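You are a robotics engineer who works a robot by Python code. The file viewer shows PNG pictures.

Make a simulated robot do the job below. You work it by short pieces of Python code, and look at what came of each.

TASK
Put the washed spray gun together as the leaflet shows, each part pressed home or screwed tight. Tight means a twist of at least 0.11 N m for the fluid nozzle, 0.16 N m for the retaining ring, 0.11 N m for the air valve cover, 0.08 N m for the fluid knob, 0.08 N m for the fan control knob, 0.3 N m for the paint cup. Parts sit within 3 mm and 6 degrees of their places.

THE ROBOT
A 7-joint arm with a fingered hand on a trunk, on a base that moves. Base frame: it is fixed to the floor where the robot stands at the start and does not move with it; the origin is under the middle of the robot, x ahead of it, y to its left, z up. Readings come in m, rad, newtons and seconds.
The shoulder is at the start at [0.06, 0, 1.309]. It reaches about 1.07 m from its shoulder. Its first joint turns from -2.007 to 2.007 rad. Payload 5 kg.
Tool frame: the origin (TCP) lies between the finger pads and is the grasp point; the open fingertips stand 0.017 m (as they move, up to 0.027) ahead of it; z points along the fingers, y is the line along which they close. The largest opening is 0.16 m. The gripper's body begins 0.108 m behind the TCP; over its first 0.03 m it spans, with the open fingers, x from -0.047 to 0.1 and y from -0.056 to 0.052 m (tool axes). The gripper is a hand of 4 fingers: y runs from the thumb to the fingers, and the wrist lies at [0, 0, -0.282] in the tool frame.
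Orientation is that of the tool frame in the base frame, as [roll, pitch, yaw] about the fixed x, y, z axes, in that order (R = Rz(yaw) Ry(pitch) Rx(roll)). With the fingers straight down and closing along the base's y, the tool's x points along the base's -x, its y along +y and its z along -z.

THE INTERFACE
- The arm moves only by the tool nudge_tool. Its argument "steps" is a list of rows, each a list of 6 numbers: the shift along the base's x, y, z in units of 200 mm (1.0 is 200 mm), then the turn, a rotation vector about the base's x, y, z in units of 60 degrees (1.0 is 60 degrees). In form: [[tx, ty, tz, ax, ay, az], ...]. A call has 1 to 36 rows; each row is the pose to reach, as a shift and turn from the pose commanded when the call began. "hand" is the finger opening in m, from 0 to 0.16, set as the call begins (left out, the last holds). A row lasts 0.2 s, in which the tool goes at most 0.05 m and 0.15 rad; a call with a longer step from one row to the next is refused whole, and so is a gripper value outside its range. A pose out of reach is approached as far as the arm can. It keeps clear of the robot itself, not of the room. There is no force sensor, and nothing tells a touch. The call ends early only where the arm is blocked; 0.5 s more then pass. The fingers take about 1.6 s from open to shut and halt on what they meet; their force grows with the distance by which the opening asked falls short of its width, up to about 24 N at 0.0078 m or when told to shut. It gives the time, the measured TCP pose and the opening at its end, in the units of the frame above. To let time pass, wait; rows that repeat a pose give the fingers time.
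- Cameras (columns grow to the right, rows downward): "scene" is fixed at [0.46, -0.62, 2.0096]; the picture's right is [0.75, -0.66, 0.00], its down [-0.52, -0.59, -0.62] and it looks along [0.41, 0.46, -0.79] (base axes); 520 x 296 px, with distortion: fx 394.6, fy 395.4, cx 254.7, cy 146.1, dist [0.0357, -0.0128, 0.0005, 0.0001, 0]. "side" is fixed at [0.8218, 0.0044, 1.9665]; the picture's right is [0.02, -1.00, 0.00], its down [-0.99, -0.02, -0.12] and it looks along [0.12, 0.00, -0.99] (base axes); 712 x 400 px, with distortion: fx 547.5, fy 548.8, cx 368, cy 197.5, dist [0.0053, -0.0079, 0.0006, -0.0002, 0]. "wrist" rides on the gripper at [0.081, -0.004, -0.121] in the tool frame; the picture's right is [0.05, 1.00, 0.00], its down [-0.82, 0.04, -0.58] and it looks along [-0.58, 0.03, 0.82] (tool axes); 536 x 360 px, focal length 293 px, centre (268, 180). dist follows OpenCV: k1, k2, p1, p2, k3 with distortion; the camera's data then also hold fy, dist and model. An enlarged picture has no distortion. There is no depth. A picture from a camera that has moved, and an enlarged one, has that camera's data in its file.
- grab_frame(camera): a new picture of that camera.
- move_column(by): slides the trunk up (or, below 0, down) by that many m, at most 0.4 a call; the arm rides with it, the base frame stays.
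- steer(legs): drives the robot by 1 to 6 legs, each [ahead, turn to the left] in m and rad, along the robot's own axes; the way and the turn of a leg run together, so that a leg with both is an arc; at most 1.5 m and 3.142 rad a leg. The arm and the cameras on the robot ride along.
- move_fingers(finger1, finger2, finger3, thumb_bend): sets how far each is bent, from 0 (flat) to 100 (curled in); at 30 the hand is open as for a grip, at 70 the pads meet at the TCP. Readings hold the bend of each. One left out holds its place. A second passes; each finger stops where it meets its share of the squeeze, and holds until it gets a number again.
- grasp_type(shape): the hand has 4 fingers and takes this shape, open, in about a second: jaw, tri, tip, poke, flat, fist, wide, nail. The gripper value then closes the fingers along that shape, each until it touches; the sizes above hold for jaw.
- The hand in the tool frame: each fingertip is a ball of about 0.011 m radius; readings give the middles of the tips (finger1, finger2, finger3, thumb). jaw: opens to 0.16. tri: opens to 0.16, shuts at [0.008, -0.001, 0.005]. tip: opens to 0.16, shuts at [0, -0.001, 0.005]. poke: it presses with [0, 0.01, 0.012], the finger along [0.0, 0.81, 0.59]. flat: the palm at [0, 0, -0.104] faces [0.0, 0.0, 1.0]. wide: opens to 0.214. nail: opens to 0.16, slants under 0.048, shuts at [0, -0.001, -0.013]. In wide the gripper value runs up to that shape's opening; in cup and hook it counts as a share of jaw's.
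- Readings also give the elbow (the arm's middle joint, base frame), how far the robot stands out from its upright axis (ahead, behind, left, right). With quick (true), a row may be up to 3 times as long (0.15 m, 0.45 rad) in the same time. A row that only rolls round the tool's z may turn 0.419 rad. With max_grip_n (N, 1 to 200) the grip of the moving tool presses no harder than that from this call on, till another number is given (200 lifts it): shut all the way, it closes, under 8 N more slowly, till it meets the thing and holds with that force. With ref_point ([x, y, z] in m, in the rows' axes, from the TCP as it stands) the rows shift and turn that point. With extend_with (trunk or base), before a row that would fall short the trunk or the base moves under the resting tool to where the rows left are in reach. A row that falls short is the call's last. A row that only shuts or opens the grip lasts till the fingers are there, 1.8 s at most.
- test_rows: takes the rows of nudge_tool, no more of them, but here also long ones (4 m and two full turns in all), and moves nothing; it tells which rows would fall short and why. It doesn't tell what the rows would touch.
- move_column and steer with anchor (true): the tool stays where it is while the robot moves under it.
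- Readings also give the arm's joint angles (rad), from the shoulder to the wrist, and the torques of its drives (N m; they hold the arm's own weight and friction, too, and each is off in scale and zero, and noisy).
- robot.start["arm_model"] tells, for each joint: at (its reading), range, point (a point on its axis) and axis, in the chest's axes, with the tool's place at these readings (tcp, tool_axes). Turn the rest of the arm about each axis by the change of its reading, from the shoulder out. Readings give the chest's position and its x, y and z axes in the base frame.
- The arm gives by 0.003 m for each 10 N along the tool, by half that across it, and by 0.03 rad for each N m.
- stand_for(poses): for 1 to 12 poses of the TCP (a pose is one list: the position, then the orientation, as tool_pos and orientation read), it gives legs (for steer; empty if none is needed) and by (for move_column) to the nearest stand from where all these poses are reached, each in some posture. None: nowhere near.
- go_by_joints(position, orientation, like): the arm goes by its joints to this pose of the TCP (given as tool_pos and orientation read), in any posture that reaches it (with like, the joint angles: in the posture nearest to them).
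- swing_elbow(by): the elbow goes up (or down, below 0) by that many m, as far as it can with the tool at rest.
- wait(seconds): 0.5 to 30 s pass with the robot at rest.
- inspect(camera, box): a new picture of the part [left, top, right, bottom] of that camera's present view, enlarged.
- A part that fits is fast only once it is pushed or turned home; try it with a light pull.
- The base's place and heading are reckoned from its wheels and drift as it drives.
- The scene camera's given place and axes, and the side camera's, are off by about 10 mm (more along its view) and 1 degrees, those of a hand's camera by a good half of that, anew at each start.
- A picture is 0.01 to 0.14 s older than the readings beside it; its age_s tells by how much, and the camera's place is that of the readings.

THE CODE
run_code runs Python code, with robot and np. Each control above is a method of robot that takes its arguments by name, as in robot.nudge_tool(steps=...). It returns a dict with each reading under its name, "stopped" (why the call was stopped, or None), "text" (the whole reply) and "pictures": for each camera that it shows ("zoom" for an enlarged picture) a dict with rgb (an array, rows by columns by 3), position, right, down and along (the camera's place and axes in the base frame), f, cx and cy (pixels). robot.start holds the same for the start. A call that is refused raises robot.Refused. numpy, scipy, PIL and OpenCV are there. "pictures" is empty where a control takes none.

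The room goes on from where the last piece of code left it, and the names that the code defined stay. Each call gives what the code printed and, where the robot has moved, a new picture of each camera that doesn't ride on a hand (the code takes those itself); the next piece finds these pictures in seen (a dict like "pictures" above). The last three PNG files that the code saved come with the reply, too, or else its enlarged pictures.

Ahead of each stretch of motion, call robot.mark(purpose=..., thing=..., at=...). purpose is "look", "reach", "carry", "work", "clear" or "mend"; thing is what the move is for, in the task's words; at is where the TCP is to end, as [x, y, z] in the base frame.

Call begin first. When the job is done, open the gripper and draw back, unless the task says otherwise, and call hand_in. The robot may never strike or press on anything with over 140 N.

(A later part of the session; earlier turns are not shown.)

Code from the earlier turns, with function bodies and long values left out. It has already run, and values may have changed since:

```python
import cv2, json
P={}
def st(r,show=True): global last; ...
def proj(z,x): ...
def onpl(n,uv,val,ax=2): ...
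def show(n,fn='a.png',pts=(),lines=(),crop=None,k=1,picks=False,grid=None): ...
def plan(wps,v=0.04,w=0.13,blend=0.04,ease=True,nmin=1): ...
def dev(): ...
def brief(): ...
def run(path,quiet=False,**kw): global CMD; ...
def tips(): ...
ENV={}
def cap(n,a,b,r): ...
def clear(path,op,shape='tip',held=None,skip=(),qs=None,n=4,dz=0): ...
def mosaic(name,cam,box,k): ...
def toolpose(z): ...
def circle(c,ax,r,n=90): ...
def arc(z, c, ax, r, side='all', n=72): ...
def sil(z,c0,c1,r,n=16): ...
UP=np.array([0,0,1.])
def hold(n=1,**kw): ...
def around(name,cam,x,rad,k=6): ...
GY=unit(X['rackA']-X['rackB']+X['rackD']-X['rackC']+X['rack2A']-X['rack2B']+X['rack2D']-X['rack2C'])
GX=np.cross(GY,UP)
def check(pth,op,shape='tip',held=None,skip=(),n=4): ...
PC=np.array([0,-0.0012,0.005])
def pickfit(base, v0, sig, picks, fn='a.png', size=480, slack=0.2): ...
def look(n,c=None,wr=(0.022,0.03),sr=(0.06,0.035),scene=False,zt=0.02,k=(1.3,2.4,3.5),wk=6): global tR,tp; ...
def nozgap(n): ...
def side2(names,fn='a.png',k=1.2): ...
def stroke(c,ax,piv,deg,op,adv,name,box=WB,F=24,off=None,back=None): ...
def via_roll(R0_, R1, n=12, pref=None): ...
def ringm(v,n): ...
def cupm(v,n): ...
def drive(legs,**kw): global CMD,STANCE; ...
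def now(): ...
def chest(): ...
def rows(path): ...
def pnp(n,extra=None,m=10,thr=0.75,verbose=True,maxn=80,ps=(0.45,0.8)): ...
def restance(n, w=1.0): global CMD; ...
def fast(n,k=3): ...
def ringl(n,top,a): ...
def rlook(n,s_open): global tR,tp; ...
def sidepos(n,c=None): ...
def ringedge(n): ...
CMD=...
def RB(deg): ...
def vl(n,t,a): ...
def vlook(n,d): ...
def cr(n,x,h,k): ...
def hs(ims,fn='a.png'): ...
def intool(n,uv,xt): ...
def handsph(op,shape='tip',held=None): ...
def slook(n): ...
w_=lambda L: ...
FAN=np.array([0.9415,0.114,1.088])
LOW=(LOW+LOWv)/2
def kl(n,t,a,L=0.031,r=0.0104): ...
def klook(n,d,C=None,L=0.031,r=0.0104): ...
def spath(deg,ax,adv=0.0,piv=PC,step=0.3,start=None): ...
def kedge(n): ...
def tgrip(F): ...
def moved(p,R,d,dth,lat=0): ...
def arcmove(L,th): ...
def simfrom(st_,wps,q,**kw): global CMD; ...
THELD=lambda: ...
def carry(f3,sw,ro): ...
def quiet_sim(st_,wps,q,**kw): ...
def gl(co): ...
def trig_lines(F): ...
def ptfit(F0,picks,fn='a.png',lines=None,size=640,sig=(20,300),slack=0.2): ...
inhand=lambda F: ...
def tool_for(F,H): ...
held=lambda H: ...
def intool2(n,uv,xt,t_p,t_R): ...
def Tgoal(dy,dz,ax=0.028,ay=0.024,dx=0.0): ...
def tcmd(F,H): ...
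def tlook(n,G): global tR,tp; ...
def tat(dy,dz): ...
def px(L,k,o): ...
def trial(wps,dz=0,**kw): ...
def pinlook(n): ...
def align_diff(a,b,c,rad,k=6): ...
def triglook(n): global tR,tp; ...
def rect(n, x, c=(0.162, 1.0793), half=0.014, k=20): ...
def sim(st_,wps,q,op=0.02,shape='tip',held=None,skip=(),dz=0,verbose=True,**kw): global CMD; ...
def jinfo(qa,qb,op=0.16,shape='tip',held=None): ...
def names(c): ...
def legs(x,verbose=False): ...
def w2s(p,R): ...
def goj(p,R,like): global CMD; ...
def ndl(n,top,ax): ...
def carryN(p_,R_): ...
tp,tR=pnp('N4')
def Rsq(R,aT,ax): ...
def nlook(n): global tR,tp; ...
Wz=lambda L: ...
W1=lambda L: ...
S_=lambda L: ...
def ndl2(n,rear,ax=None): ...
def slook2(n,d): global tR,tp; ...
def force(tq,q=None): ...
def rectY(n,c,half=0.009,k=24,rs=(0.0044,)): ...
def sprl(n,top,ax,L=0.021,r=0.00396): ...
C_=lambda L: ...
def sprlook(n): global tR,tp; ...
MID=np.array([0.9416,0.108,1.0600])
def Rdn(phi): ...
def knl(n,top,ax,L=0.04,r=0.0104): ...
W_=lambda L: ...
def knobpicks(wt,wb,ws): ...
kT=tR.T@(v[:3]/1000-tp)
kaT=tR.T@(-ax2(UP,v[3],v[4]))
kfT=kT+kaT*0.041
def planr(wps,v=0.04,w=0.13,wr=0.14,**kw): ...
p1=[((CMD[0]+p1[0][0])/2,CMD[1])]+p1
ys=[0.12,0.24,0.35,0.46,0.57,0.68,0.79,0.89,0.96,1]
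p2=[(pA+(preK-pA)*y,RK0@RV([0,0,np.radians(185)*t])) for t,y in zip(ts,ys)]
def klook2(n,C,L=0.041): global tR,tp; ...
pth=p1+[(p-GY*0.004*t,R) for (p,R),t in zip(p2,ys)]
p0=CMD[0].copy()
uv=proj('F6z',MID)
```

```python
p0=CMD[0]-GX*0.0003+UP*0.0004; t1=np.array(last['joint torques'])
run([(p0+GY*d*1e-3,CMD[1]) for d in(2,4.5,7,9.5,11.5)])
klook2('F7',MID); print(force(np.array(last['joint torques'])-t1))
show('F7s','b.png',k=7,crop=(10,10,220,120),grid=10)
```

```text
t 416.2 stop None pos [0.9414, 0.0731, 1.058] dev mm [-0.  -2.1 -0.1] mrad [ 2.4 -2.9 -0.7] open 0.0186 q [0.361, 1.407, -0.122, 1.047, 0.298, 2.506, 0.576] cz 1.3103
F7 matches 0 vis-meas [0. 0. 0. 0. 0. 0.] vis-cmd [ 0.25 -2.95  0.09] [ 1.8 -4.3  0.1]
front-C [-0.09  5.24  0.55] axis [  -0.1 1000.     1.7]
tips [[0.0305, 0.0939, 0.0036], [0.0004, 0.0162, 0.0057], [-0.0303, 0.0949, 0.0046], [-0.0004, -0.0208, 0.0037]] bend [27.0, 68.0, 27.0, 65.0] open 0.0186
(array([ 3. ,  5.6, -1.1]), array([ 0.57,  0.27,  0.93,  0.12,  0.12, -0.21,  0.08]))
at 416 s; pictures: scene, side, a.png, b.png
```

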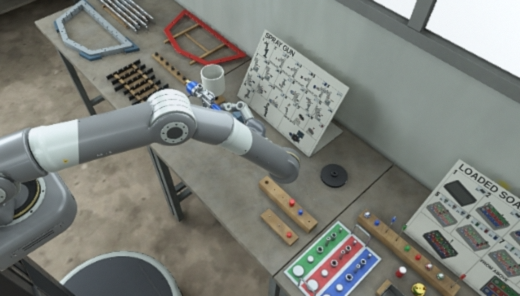

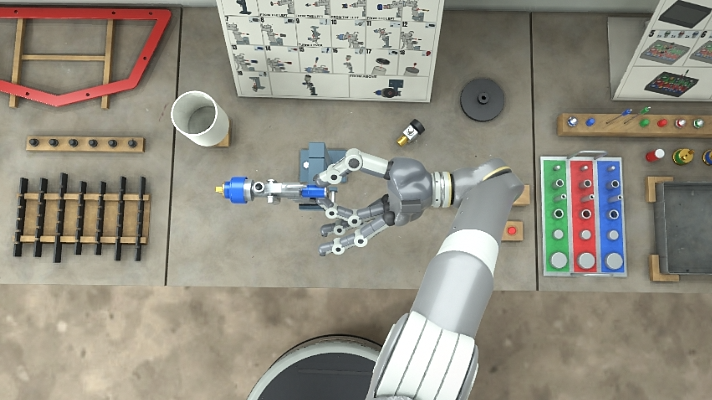

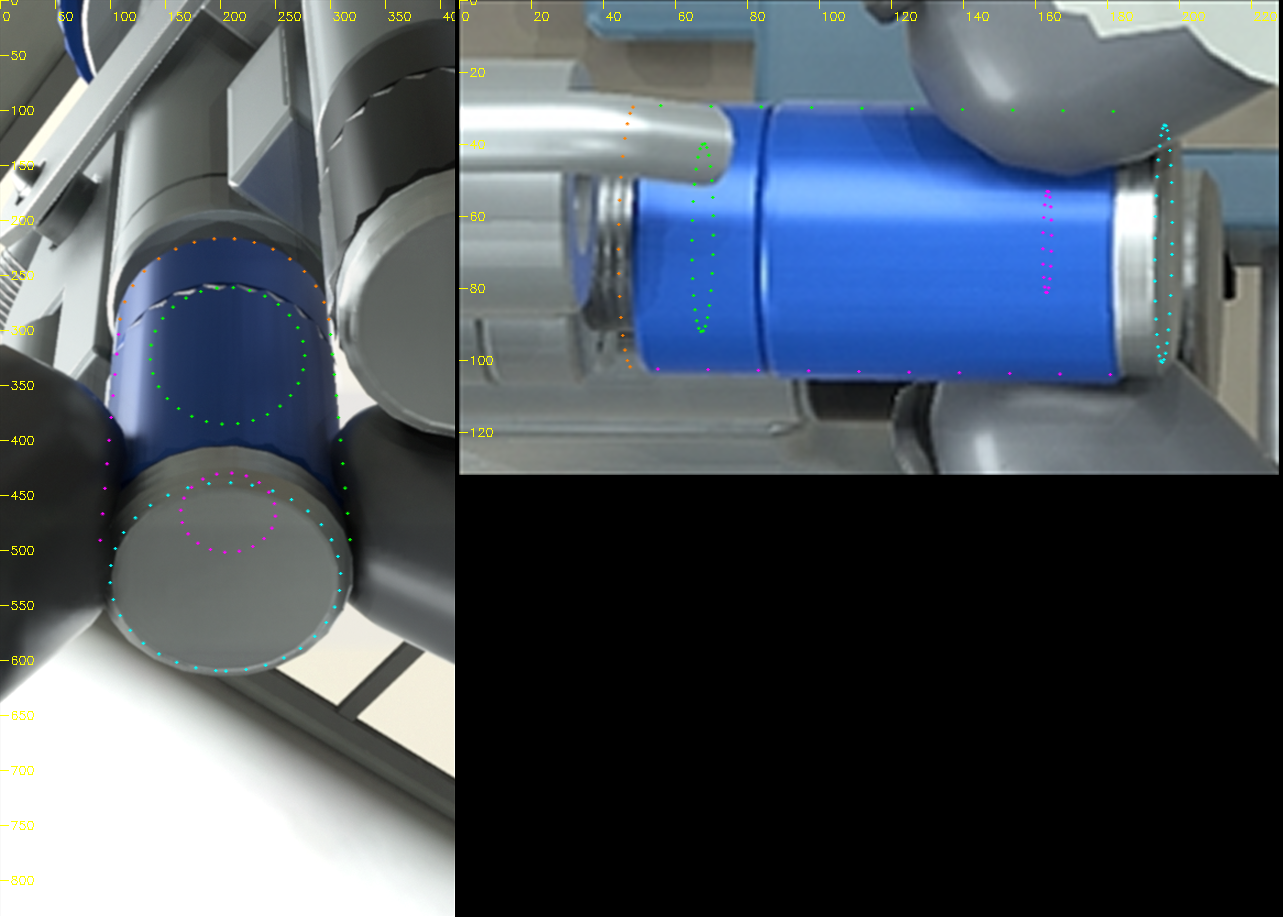

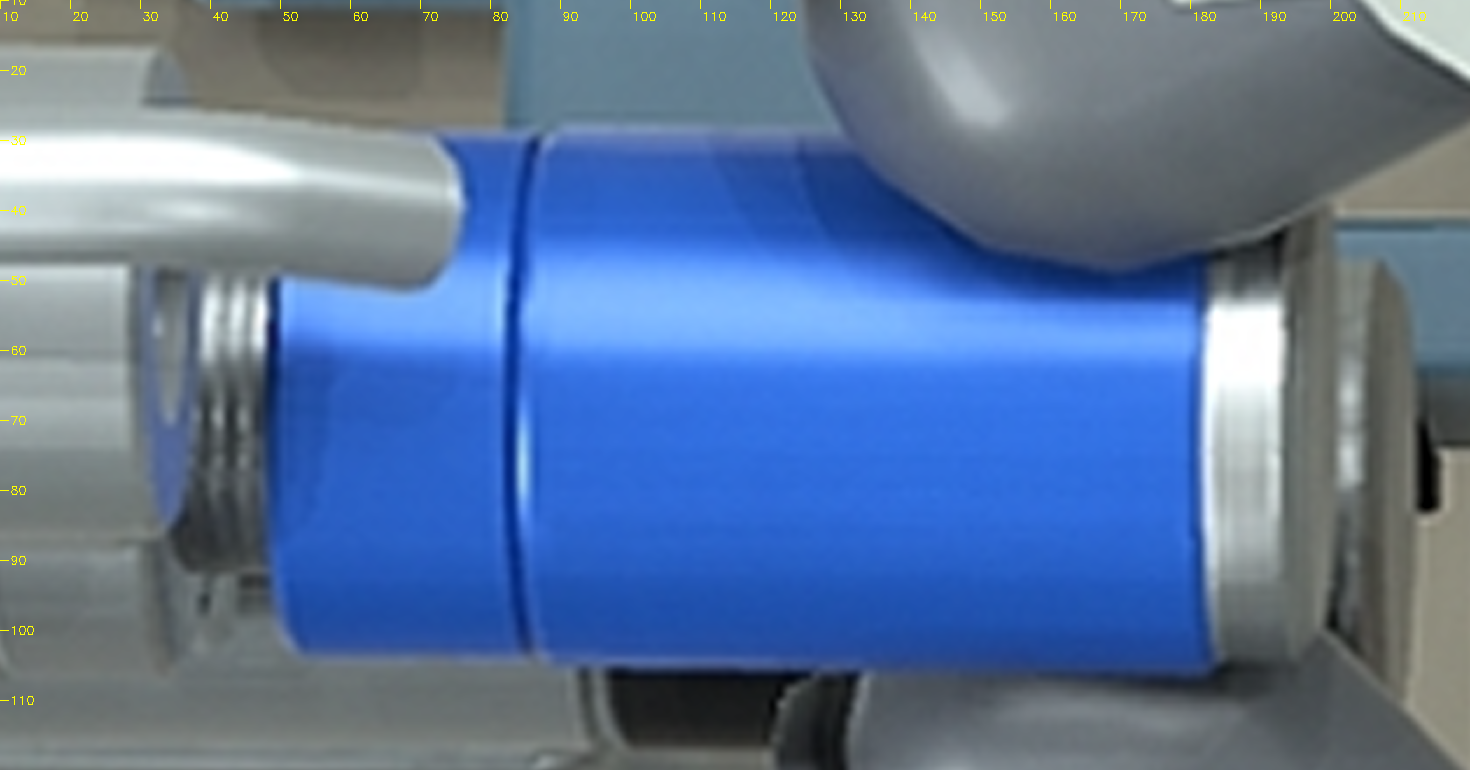

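```python
BOXF=P['F7s']['box']
def edge1(sig,lo,hi,sgn):
    d=np.gradient(cv2.GaussianBlur(sig[None].astype(np.float32),(0,0),1.0)[0])*sgn; i=lo+d[lo:hi].argmax(); w=np.clip(d[i-3:i+4],0,None)**2; return (w*np.arange(i-3,i+4)).sum()/w.sum()+0.5
def knobpos(n,take=True):
    if take: mosaic(n,'side',BOXF,6)
    im=P[n]['rgb'].astype(float); s=(im[62:84,:,2]-im[62:84,:,0]).mean(0); g=im[62:84].mean((0,2))
    return np.round([edge1(s,28,70,1),edge1(s,160,195,-1)],2)
print(P['F7s']['s'],knobpos('F7s',False))
pth=spath(67,GY,adv=1.0,piv=kT,step=0.3); print(clear(pth,0.018,'tip',np.array([[0,0,0,0.001]]),('spr2_in','stem_in','needle_in','barrel')))
run(pth,quick=True); print(knobpos('F8s'),force(np.array(last['joint torques'])-t1),last['joint torques']); tips()
around('F8z','wrist',MID-GY*0.02,(0.035,0.035),4)
hs([show('F8z',None,k=1.2),show('F8s',None,k=4,grid=20)],'a.png')
```

```text
1 [ 48.52 181.49]
[('cover_in', 'thumb', 3, 2), ('lowb', 'thumb', 3, 9), ('handle2', 'thumb', 3, 18), ('fanb', 'f2', 3, 24)]
t 417.5 stop None pos [0.9392, 0.0737, 1.0605] dev mm [ 0.  -2.5  1.2] mrad [ 0.6  0.9 -4.8] open 0.0186 q [0.365, 1.398, -0.119, 1.077, 0.304, 2.524, 1.724] cz 1.3072
[ 47.66 180.88] (array([-2.6,  6.3,  2.2]), array([ 0.83,  0.41,  1.32,  0.23,  0.26, -0.26,  0.02])) [-2.52, -34.18, 0.14, -6.84, 0.93, 1.52, -0.06]
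tips [[0.0305, 0.0939, 0.0036], [0.0004, 0.0162, 0.0057], [-0.0303, 0.0949, 0.0046], [-0.0004, -0.0208, 0.0037]] bend [27.0, 68.0, 27.0, 65.0] open 0.0186
at 417 s; pictures: scene, side, a.png
```

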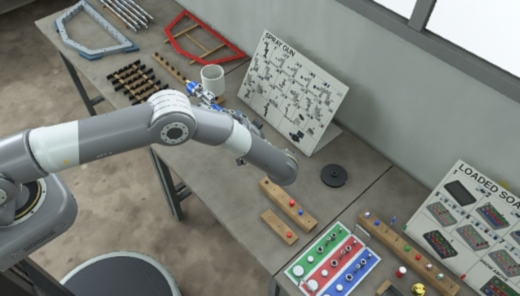

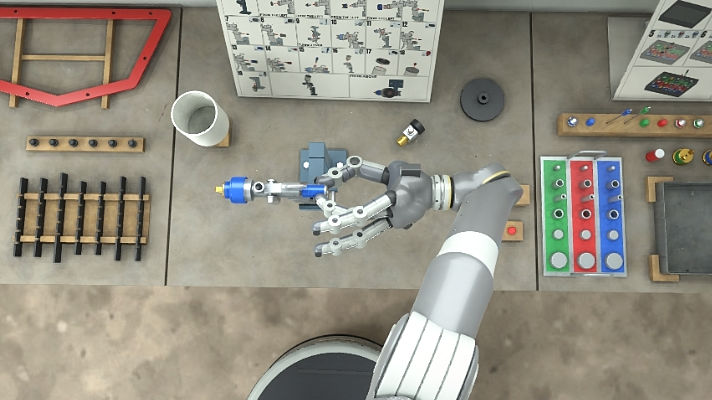

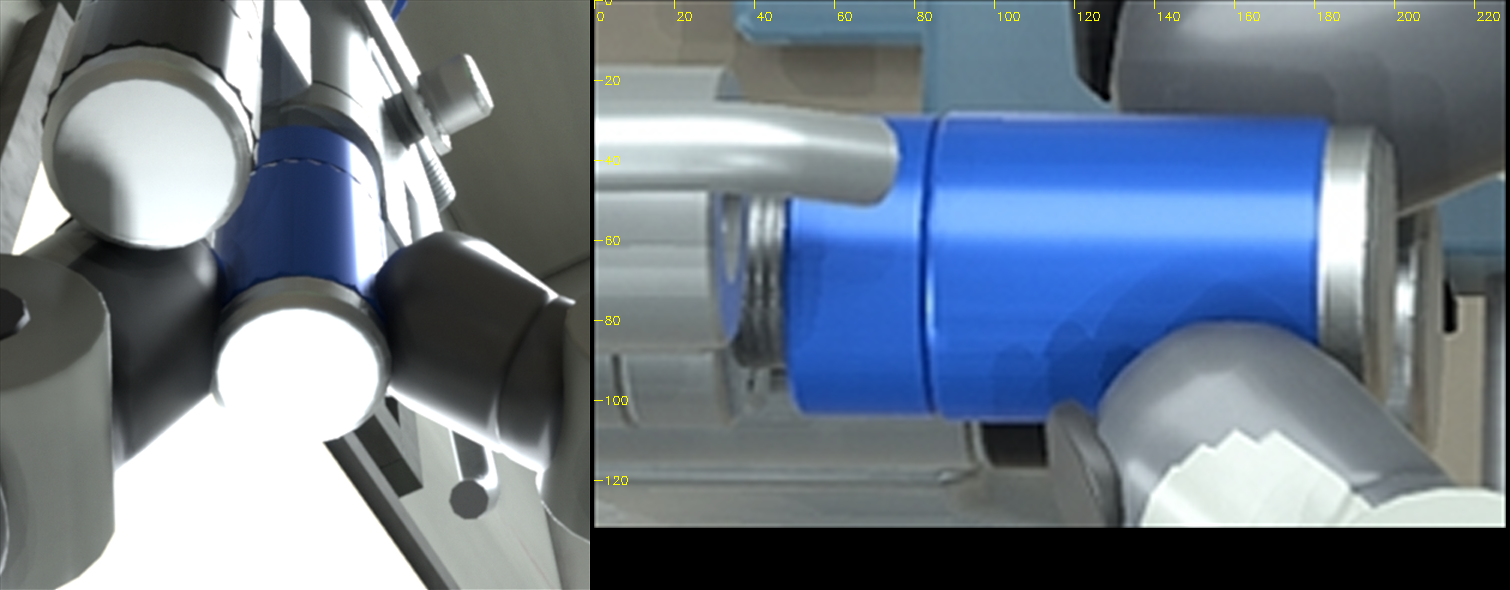

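```python
CK=MID+np.array([0.0004,0,0]); print('axis in cmd frame',(CMD[0]+CMD[1]@kT-MID)*1000)
def phi_of(R): return np.degrees(np.arctan2(-R[:,0]@GX,R[:,0]@UP))
def kpose(C,d,phi): return (C+GY*d-RB(phi)@PC,RB(phi))
def ratchet(C,d,ph0,ph1,op,F=24,pre=None,adv=None,n=4):
    # open, roll back to ph0, shut, roll on to ph1 ; d = pinch place along GY from C
    cur=ph1+((phi_of(CMD[1])-ph1+180)%360-180)
    rowsb=(pre or [])+[(CMD[0],CMD[1])]*(0 if pre else 1)+[kpose(C,d,cur+(ph0-cur)*t) for t in([0.22,0.52,0.8,1] if n==4 else np.linspace(0,1,n+1)[1:])]
    run(rowsb,hand=op,quiet=True,quick=bool(pre)); ta=np.array(last['joint torques']); oa=last['opening']
    adv=abs(ph1-ph0)/360*0.001 if adv is None else adv
    run([(CMD[0],CMD[1])]+[kpose(C,d+adv*t,ph0+(ph1-ph0)*t) for t in([0.22,0.52,0.8,1] if n==4 else np.linspace(0,1,n+1)[1:])],hand=0.0,max_grip_n=F,quiet=True)
    return oa
dK=0.0047-0.041+0.0068+0.0005
for ph in(-139,-216): print(clear([kpose(CK,dK,ph)],0.018,'tip',np.array([[0,0,0,0.001]]),('spr2_in','stem_in','needle_in','barrel'),n=2))
pre=[(CMD[0]-GY*0.002,CMD[1]),(CMD[0]-GY*0.003,CMD[1]),(CMD[0]-GY*0.0035,CMD[1])]
oa=ratchet(CK,dK,-139,-216,0.027,pre=pre); brief()
print(oa,knobpos('F9s'),last['joint torques']); tips()
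around('F9z','wrist',MID-GY*0.02,(0.035,0.035),4)
hs([show('F9z',None,k=1.2),show('F9s',None,k=4,grid=20)],'a.png')
```

```text
axis in cmd frame [ -0.0858 -31.8013   0.4   ]
[('cover_in', 'f2', 0, 1), ('lowb', 'f2', 0, 11)]
[('cover_in', 'thumb', 0, 3), ('lowb', 'thumb', 0, 13)]
t 421.1 stop None pos [0.9421, 0.0713, 1.0601] dev mm [ 1.1  0.4 -0.6] mrad [ 3.4  9.5 -1.8] open 0.0167 q [0.342, 1.381, -0.166, 1.103, 0.337, 2.524, 1.791] cz 1.3063
0.0263 [ 46.88 180.19] [1.06, -36.79, -2.31, -8.49, 1.56, 2.29, -0.01]
tips [[0.0309, 0.1026, 0.0016], [0.0, 0.0169, 0.0056], [-0.0303, 0.1049, 0.0001], [0.0004, -0.0204, 0.0038]] bend [21.0, 67.0, 17.0, 65.0] open 0.0167
at 421 s; pictures: scene, side, a.png
```

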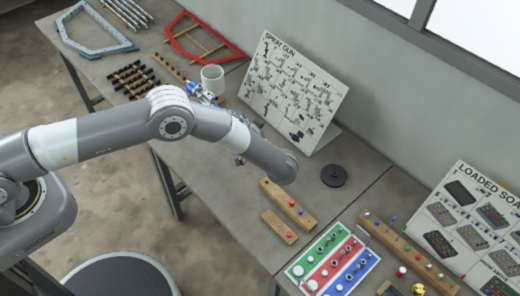

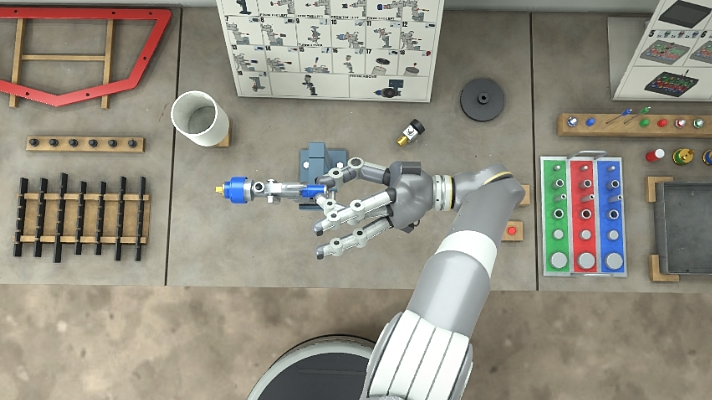

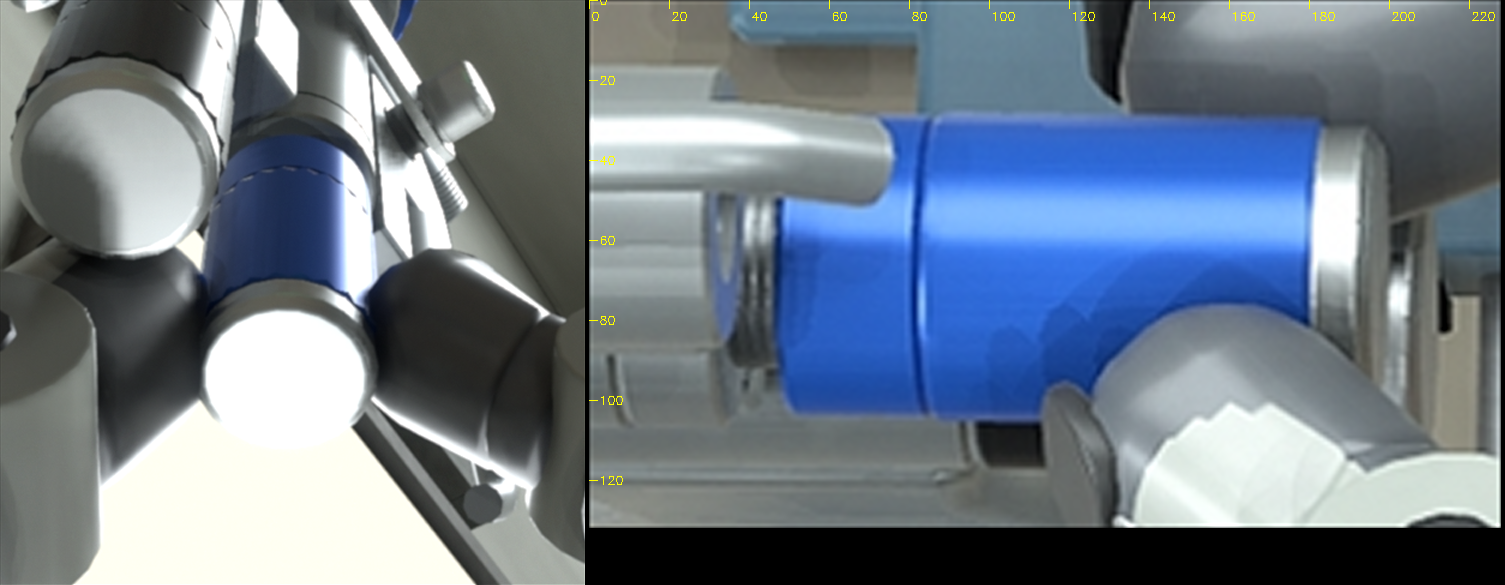

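```python
t9,R9=toolpose('F9z')
e9=onpl('F9z',(287/1.2,378/1.2),0.108+0.0049-0.041,1); print('end in tool',R9.T@(e9-t9)*1000,'world',(e9-MID)*1000,'meas-cmd',(t9-CMD[0])*1000)
hs([rectY('F9z',MID-GY*0.0361,half=0.013,k=17,rs=(0.009,)),rectY('F9z',LOW-GY*0.023,half=0.013,k=17,rs=(0.009,)),rectY('F8z',MID-GY*0.0363,half=0.013,k=17,rs=(0.009,))],'a.png')
```

```text
end in tool [-0.7207 -0.3248 -2.2993] world [  1.2153 -36.1      1.021 ] meas-cmd [ 0.8561 -0.0113 -0.0626]
at 421 s; pictures: a.png
```

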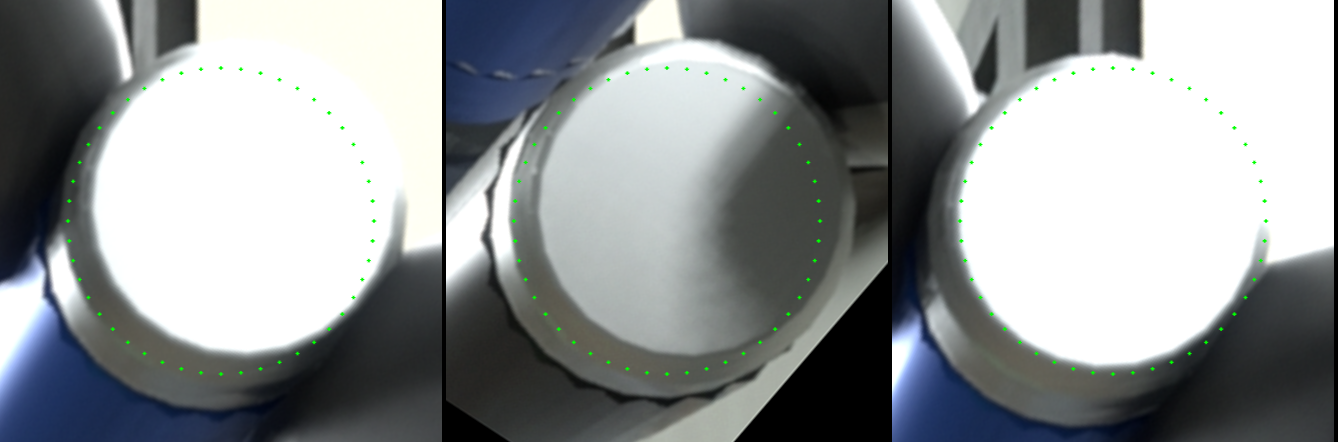

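```python
hist=[knobpos('F9s',False).mean()]; total=144
for i in range(8):
    dK+=0.00021
    oa=ratchet(CK,dK,-139,-216,0.027); total+=77
    kp=knobpos('Fk%d'%i); hist.append(kp.mean()); d_,a_=dev()
    print(i,last['clock'],total,kp,'adv mm',round((hist[-2]-hist[-1])/3.62,3),'tq',last['joint torques'],'op',oa,last['opening'],d_.round(1),a_.round(0))
    if hist[-2]-hist[-1]<0.4: break
show('Fk%d'%i,'a.png',k=5,grid=20); brief()
```

```text
0 425.2 221 [ 46.21 179.41] adv mm 0.2 tq [0.56, -36.61, -1.92, -8.09, 1.8, 2.4, 0.03] op 0.0267 0.0159 [ 0.4  0.3 -0.6] [0. 3. 1.]
1 429.4 298 [ 45.46 178.72] adv mm 0.199 tq [2.84, -33.2, -3.47, -8.06, 0.93, 1.52, -0.08] op 0.0269 0.0172 [ 0.3  1.7 -0.4] [-1. 14. -0.]
2 433.6 375 [ 44.57 177.94] adv mm 0.231 tq [1.19, -33.69, -3.56, -7.03, 0.72, 1.24, 0.01] op 0.0265 0.0167 [-0.2  0.2 -1.8] [ 4. 10. -1.]
3 438.2 452 [ 43.95 177.19] adv mm 0.189 tq [2.54, -33.35, -3.41, -7.94, 0.92, 1.49, -0.06] op 0.0283 0.0181 [ 0.4  1.3 -0. ] [-2.  5. -4.]
4 442.2 529 [ 43.29 176.34] adv mm 0.209 tq [1.22, -34.18, -3.14, -7.02, 0.98, 1.55, 0.01] op 0.0269 0.0163 [ 0.9  0.6 -1. ] [ 2.  4. -1.]
5 446.6 606 [ 42.46 175.45] adv mm 0.238 tq [1.35, -35.29, -2.09, -8.06, 1.29, 1.99, -0.04] op 0.0266 0.0178 [0.8 1.2 0.1] [-3.  5. -3.]
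6 450.4 683 [ 41.83 174.67] adv mm 0.195 tq [1.69, -35.24, -2.02, -8.24, 1.46, 2.12, -0.06] op 0.0257 0.0167 [ 1.1  1.  -0.5] [-3.  6. -4.]
7 454.8 760 [ 41.18 174.  ] adv mm 0.182 tq [1.56, -35.45, -1.68, -8.47, 1.52, 2.21, -0.04] op 0.0268 0.0154 [ 1.1  0.6 -0.6] [-0.  6. -4.]
t 454.8 stop None pos [0.9421, 0.0732, 1.0601] dev mm [ 1.1  0.6 -0.6] mrad [-0.2  6.5 -3.6] open 0.0154 q [0.346, 1.375, -0.155, 1.11, 0.344, 2.501, 1.801] cz 1.3063
at 455 s; pictures: scene, side, a.png
```

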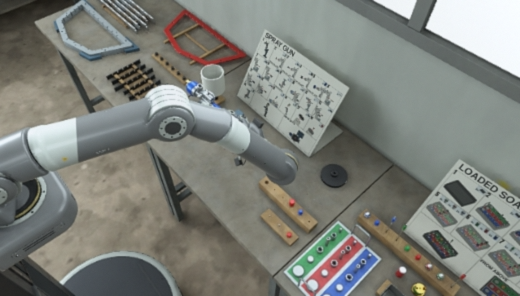

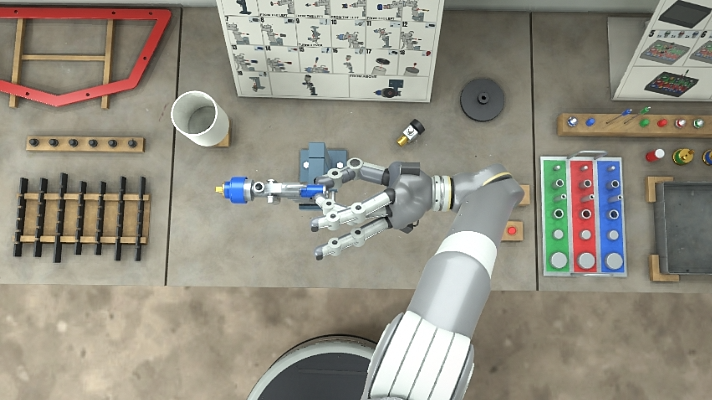

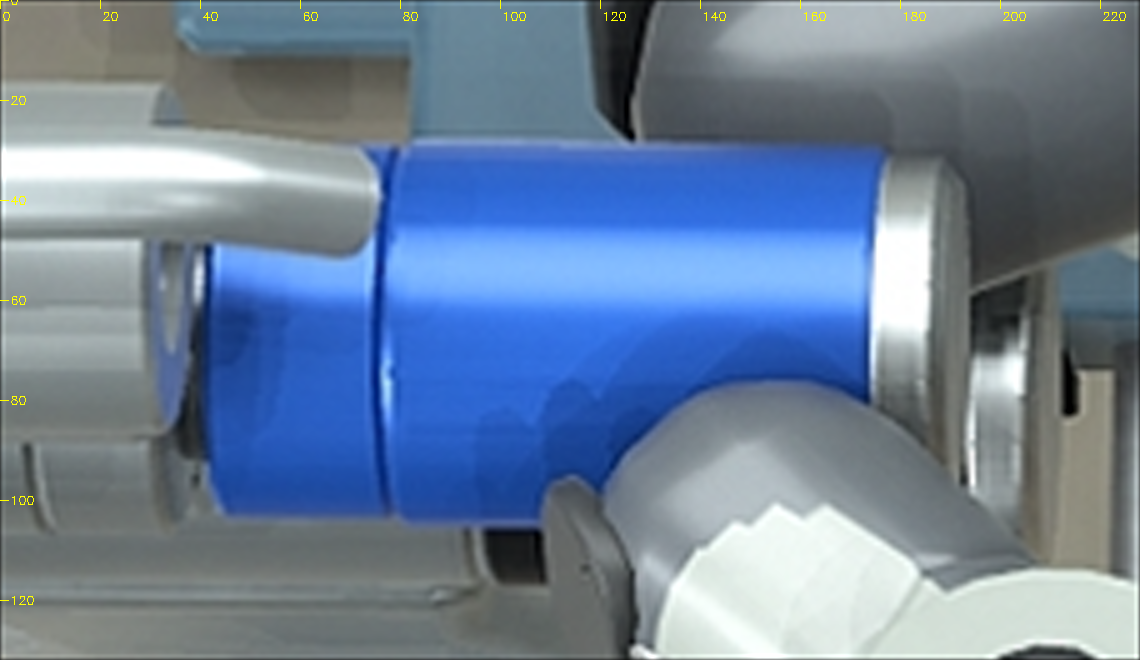

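```python
def knobpos(n,take=True):
    if take: mosaic(n,'side',BOXF,6)
    im=P[n]['rgb'].astype(float); s=(im[56:74,:,2]-im[56:74,:,0]).mean(0); g=im[56:74].mean((0,2))
    return np.round([edge1(g,62,90,-1),edge1(s,160,195,-1)],2)
hist=[knobpos('Fk7',False).mean()]; print(knobpos('Fk6',False),knobpos('Fk7',False))
for i in range(8,18):
    dK+=0.00021
    oa=ratchet(CK,dK,-139,-216,0.027); total+=77
    kp=knobpos('Fk%d'%i); hist.append(kp.mean()); d_,a_=dev()
    print(i,last['clock'],total,kp,'adv mm',round((hist[-2]-hist[-1])/3.62,3),'tq',last['joint torques'],'op',oa,last['opening'],d_.round(1),a_.round(0))
    if hist[-2]-hist[-1]<0.5 or last['joint torques'][6]>0.1: break
show('Fk%d'%i,'a.png',k=5,grid=20); brief()
```

```text
[ 74.83 174.7 ] [ 74.04 174.05]
8 459.2 837 [ 73.18 173.23] adv mm 0.232 tq [1.91, -35.57, -1.97, -8.99, 1.9, 2.39, -0.08] op 0.0263 0.0167 [ 1.1  1.6 -1. ] [-2.  9.  3.]
9 463.7 914 [ 72.45 172.44] adv mm 0.21 tq [2.16, -33.47, -2.05, -7.54, 1.04, 2.23, -0.08] op 0.0265 0.0175 [ 0.   0.2 -0.5] [-3.  7.  2.]
10 467.6 991 [ 71.81 171.77] adv mm 0.181 tq [1.27, -32.82, -3.01, -7.64, 0.71, 1.21, -0.03] op 0.0268 0.0164 [ 1.4 -0.6 -0.6] [ 0.  5. -2.]
11 472.2 1068 [ 70.92 170.89] adv mm 0.244 tq [1.56, -34.95, -1.77, -8.19, 1.42, 2.06, -0.07] op 0.0275 0.0169 [0.  0.1 0.9] [-1.  5. -3.]
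12 477.1 1145 [ 70.09 170.14] adv mm 0.218 tq [0.43, -36.06, -1.82, -7.68, 1.65, 2.37, -0.05] op 0.027 0.018 [ 0.   1.  -0.4] [-2.  0.  2.]
13 481.1 1222 [ 69.38 169.37] adv mm 0.204 tq [1.58, -35.28, -1.65, -8.3, 1.52, 2.2, -0.03] op 0.0286 0.0185 [ 0.2  1.  -0.7] [-3.  6. -0.]
14 485.1 1299 [ 68.63 168.68] adv mm 0.199 tq [1.07, -33.25, -2.06, -7.71, 0.91, 1.39, -0.03] op 0.0279 0.0181 [ 0.3  0.5 -0.2] [ 2.  2. -2.]
15 489.5 1376 [ 67.83 167.9 ] adv mm 0.218 tq [1.85, -35.8, -2.8, -7.4, 1.25, 2.05, -0.02] op 0.0281 0.0192 [ 1.   0.2 -0.6] [-0.  7.  1.]
16 493.7 1453 [ 67.16 167.25] adv mm 0.182 tq [1.66, -33.2, -3.73, -7.22, 0.58, 1.34, 0.06] op 0.0254 0.0148 [-0.6  1.1 -0.6] [ 0.  5. -6.]
17 497.8 1530 [ 67.06 167.67] adv mm -0.044 tq [1.05, -26.2, -4.78, -4.14, -2.09, -0.84, 0.27] op 0.0279 0.0169 [3.7 0.  4.7] [ 4. -3. -5.]
t 497.8 stop None pos [0.9447, 0.0747, 1.0654] dev mm [3.7 0.  4.7] mrad [ 4.  -2.5 -4.9] open 0.0169 q [0.36, 1.365, -0.124, 1.114, 0.353, 2.468, 1.831] cz 1.3072
at 498 s; pictures: scene, side, a.png
```

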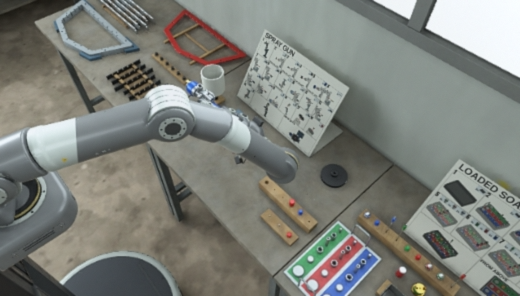

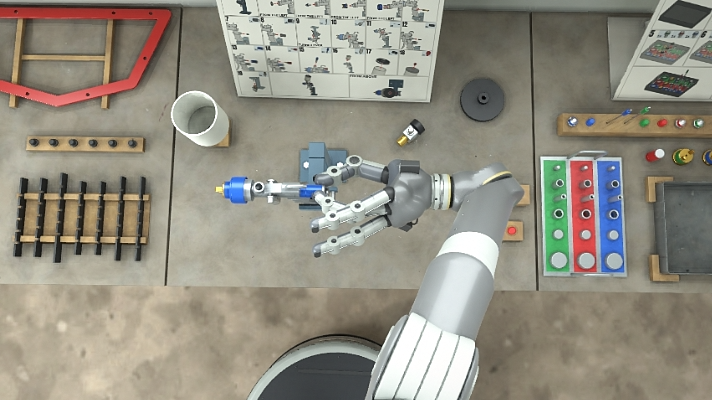

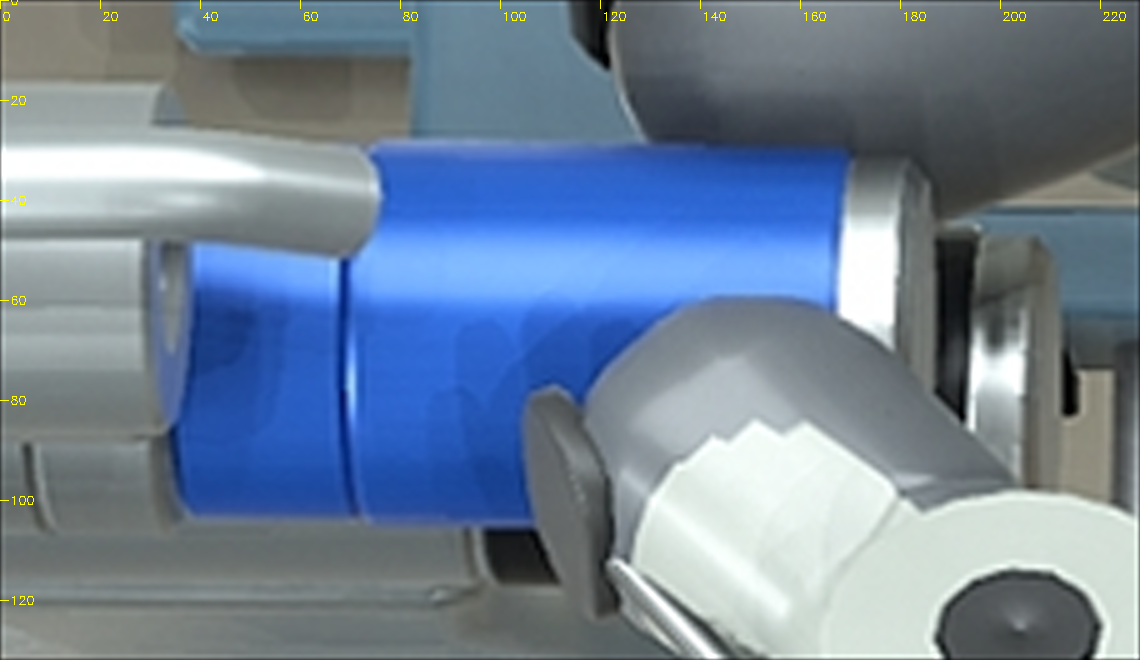

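```python
for k_ in('spr2_in','stem_in','needle_in'): ENV.pop(k_,None)
ENV['fluid_in']=ENV['cover_in']; print(ENV['cover_in'])
cap('fluid_in',MID-GY*0.022,MID,0.0106)
xf=np.array([0.974,-0.235,0.861])
around('fn_c','scene',xf-UP*0.012,(0.025,0.03))
def crop3(n,x,r,k):
    uv=proj(n,x); return show(n,None,crop=(uv[0]-r,uv[1]-r,uv[0]+r,uv[1]+r),k=k,lines=knl(n,xf,UP,0.024,0.0095),grid=20)
hs([show('fn_c',None,k=5,grid=10,lines=knl('fn_c',xf,UP,0.024,0.0095)),crop3('S2',xf-UP*0.012,110,3),crop3('N1',xf-UP*0.012,80,4)],'a.png')
mosaic('leaf14','side',[262,50,300,76],6); show('leaf14','b.png',k=4)
```

```text
('c', array([0.942, 0.08 , 1.03 ]), array([0.9419, 0.094 , 1.03  ]), 0.0107)
at 498 s; pictures: a.png, b.png
```

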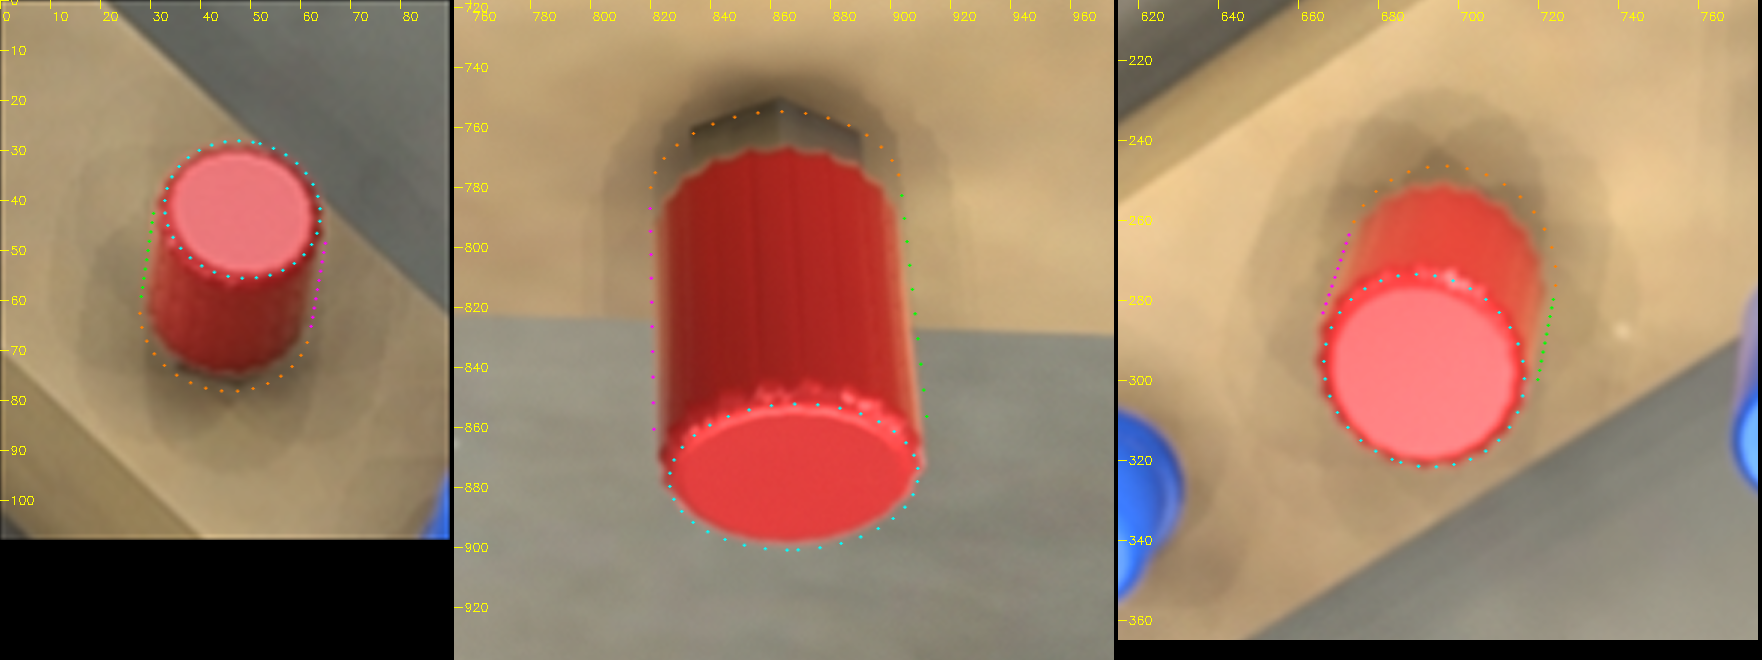

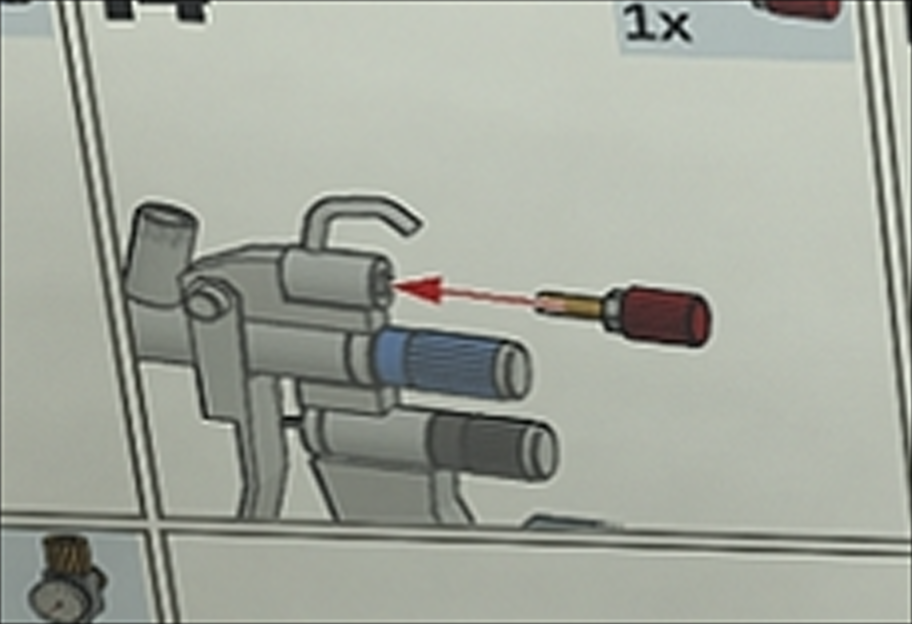

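```python
o2=proj('S2',xf-UP*0.012)-110; o1=proj('N1',xf-UP*0.012)-80
A_=lambda L:px([(u-454,v) for u,v in L],3,o2); B_=lambda L:px([(u-1118,v) for u,v in L],4,o1); C_=lambda L:px(L,5,(0,0))
picks={'S2':(1,[(lambda v:('a',0,v[5]),A_([(669,478),(916,478),(793,414),(790,543)])),(lambda v:('s',2,20,v[6]),A_([(657,260),(658,440),(902,260),(923,440)])),(lambda v:('a',v[7],v[6],'near'),A_([(785,148),(700,168),(862,168)]))]),
       'N1':(1,[(lambda v:('a',0,v[5]),B_([(1330,368),(1520,370),(1425,284),(1425,460)])),(lambda v:('a',v[7],v[6],'near'),B_([(1440,184),(1385,200),(1510,213)]))]),
       'fn_c':(1,[(lambda v:('a',0,v[5]),C_([(170,210),(313,215),(240,153),(243,273)])),(lambda v:('a',v[7],v[6],'near'),C_([(228,374),(170,350),(285,352)]))])}
v=pickfit(UP,np.r_[xf*1000,0,0,8,9,21],np.array([3,3,3,10,10,1,1,3]),picks)
xf=v[:3]/1000; print(FAN)
hd=np.array([[0,0,0,0.001]])
for d in(-0.0245,-0.021):
  for ph in(-140,-145,-150,-205,-210,-215):
    print(d,ph,[clear([kpose(FAN,d,ph)],op,'tip',h_,(),n=2) for op,h_ in((0.015,hd),(0.024,None))])
```

```text
fit [ 974.14 -235.06  860.97   11.74    0.02    8.05    9.05   20.91] sd [0.2  0.1  0.22 8.89 6.26 0.1  0.08 0.22] slack [ 0.   -0.01  0.    0.02 -0.16  0.  ] 
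 res [ 2.   1.9 -1.3 -0.9  0.2 -0.6 -0.1  0.4  0.3  0.   0.2 -0.1  0.2 -0.5 -0.8 -0.3 -0.2 -0.7 -0.2 -0.6 -1.7 -0.2 -0.2 -0.3 -0.6]
[0.9415 0.114  1.088 ]
-0.0245 -140 [[('fluid_in', 'f2', 0, 0), ('hook', 'thumb', 0, 7)], [('fluid_in', 'f2', 0, 1), ('hook', 'thumb', 0, 8)]]
-0.0245 -145 [[('fluid_in', 'f2', 0, 2), ('hook', 'thumb', 0, 8)], [('fluid_in', 'f2', 0, 3), ('hook', 'thumb', 0, 9)]]
-0.0245 -150 [[('fluid_in', 'f2', 0, 3), ('hook', 'thumb', 0, 9)], [('fluid_in', 'f2', 0, 5), ('hook', 'thumb', 0, 11)]]
-0.0245 -205 [[('fluid_in', 'thumb', 0, 5), ('hook', 'f2', 0, 10)], [('fluid_in', 'thumb', 0, 6), ('hook', 'f2', 0, 12)]]
-0.0245 -210 [[('fluid_in', 'thumb', 0, 3), ('hook', 'f2', 0, 9)], [('fluid_in', 'thumb', 0, 4), ('hook', 'f2', 0, 11)]]
-0.0245 -215 [[('fluid_in', 'thumb', 0, 1), ('hook', 'f2', 0, 7)], [('fluid_in', 'thumb', 0, 2), ('hook', 'f2', 0, 9)]]
-0.021 -140 [[('fluid_in', 'f2', 0, -1), ('hook', 'thumb', 0, 5)], [('fluid_in', 'f2', 0, 0), ('hook', 'thumb', 0, 6)]]
-0.021 -145 [[('fluid_in', 'f2', 0, 1), ('hook', 'thumb', 0, 7)], [('fluid_in', 'f2', 0, 3), ('hook', 'thumb', 0, 8)]]
-0.021 -150 [[('fluid_in', 'f2', 0, 3), ('hook', 'thumb', 0, 8)], [('fluid_in', 'f2', 0, 5), ('hook', 'thumb', 0, 10)]]
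-0.021 -205 [[('fluid_in', 'thumb', 0, 4), ('hook', 'f2', 0, 9)], [('fluid_in', 'thumb', 0, 6), ('hook', 'f2', 0, 11)]]
-0.021 -210 [[('fluid_in', 'thumb', 0, 3), ('hook', 'f2', 0, 8)], [('fluid_in', 'thumb', 0, 4), ('hook', 'f2', 0, 9)]]
-0.021 -215 [[('fluid_in', 'thumb', 0, 1), ('hook', 'f2', 0, 6)], [('fluid_in', 'thumb', 0, 2), ('hook', 'f2', 0, 7)]]
at 498 s; pictures: a.png
```

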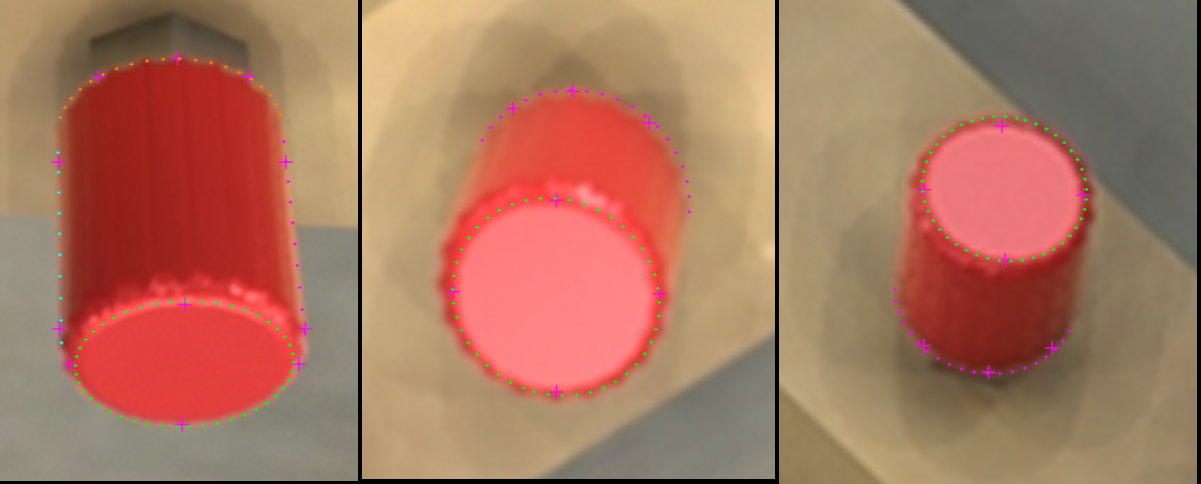

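```python
robot.mark(purpose='clear',thing='fluid knob',at=[0.94,0.03,1.06])
Rf=Rdn(-150); pf=xf-UP*0.0065-Rf@PC
f_,roll=via_roll(CMD[1],Rf); print(roll)
wps=[(CMD[0]-GY*0.04,f_(0.02,0.0)),(np.array([0.96,-0.16,1.0]),f_(0.7)),(pf+UP*0.065,Rf),(pf+UP*0.028,Rf)]
pth=plan(wps); ok=check(pth,0.028,'tip',n=5); print(clear([(pf,Rf)],0.028,'tip',None,('fan',)),clear([(pf,Rf)],0.016,'tip',hd,('fan',)))
if ok:
    hold(1,hand=0.028); print(knobpos('Fk18'),last['joint torques'])
    robot.mark(purpose='reach',thing='fan control knob',at=list(pf.round(4)))
    run(pth)
    look('G1',c=xf-UP*0.012,wr=(0.022,0.026),sr=None,k=(1.7,2,5))
    show('G1z','a.png',k=1.7,grid=20,lines=sil('G1z',xf-UP*0.002,xf-UP*0.021,0.00905)+[arc('G1z',xf,UP,0.00805)]); print(tR.T@(xf-tp)*1000)
    around('G1s','side',MID-GY*0.01,(0.05,0.03)); show('G1s','b.png',k=3.5)
```

```text
-1.1451697006880857
18 every row is in reach ik 0.0 minmargin [1.52 1.31 2.11 0.75 2.56 0.37 1.17] qend [ 0.23  1.28 -0.45  1.05  0.26  1.07  1.59]
   [('cover_in', 'thumb', 0, 8), ('fluid_in', 'thumb', 0, 12), ('fan', 'f2', 17, 16), ('lowb', 'thumb', 0, 26), ('tray', 'f1', 17, 29)]
[('rack', 'f2', 0, 11), ('filter', 'f2', 0, 16), ('tray', 'f1', 0, 26), ('vent', 'f1', 0, 35)] [('rack', 'thumb', 0, 11), ('filter', 'f2', 0, 15), ('vent', 'spare', 0, 20), ('tray', 'f1', 0, 26)]
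t 499.3 stop None pos [0.9402, 0.0747, 1.0616] dev mm [-0.8  0.   0.9] mrad [ 0.5  1.5 -3.8] open 0.0282 q [0.361, 1.37, -0.124, 1.114, 0.346, 2.464, 1.829] cz 1.3071
[ 67.05 167.1 ] [0.75, -33.39, -1.65, -7.51, 0.97, 1.49, -0.05]
t 503.4 stop None pos [0.9715, -0.2402, 0.8871] dev mm [-0.1 -1.1 -0.4] mrad [ 0.8 -1.4 -0.9] open 0.0287 q [0.229, 1.288, -0.454, 1.042, 0.265, 1.08, 1.581] cz 1.3071
G1 matches 80 vis-meas [ 0.62  0.1   0.82  0.24  1.56 -0.26] vis-cmd [ 1.43 -1.79  1.22] [ 0.5  0.4 -0.6]
[-2.241  -0.8601 27.7226]
at 503 s; pictures: scene, side, z.png, a.png, b.png
```

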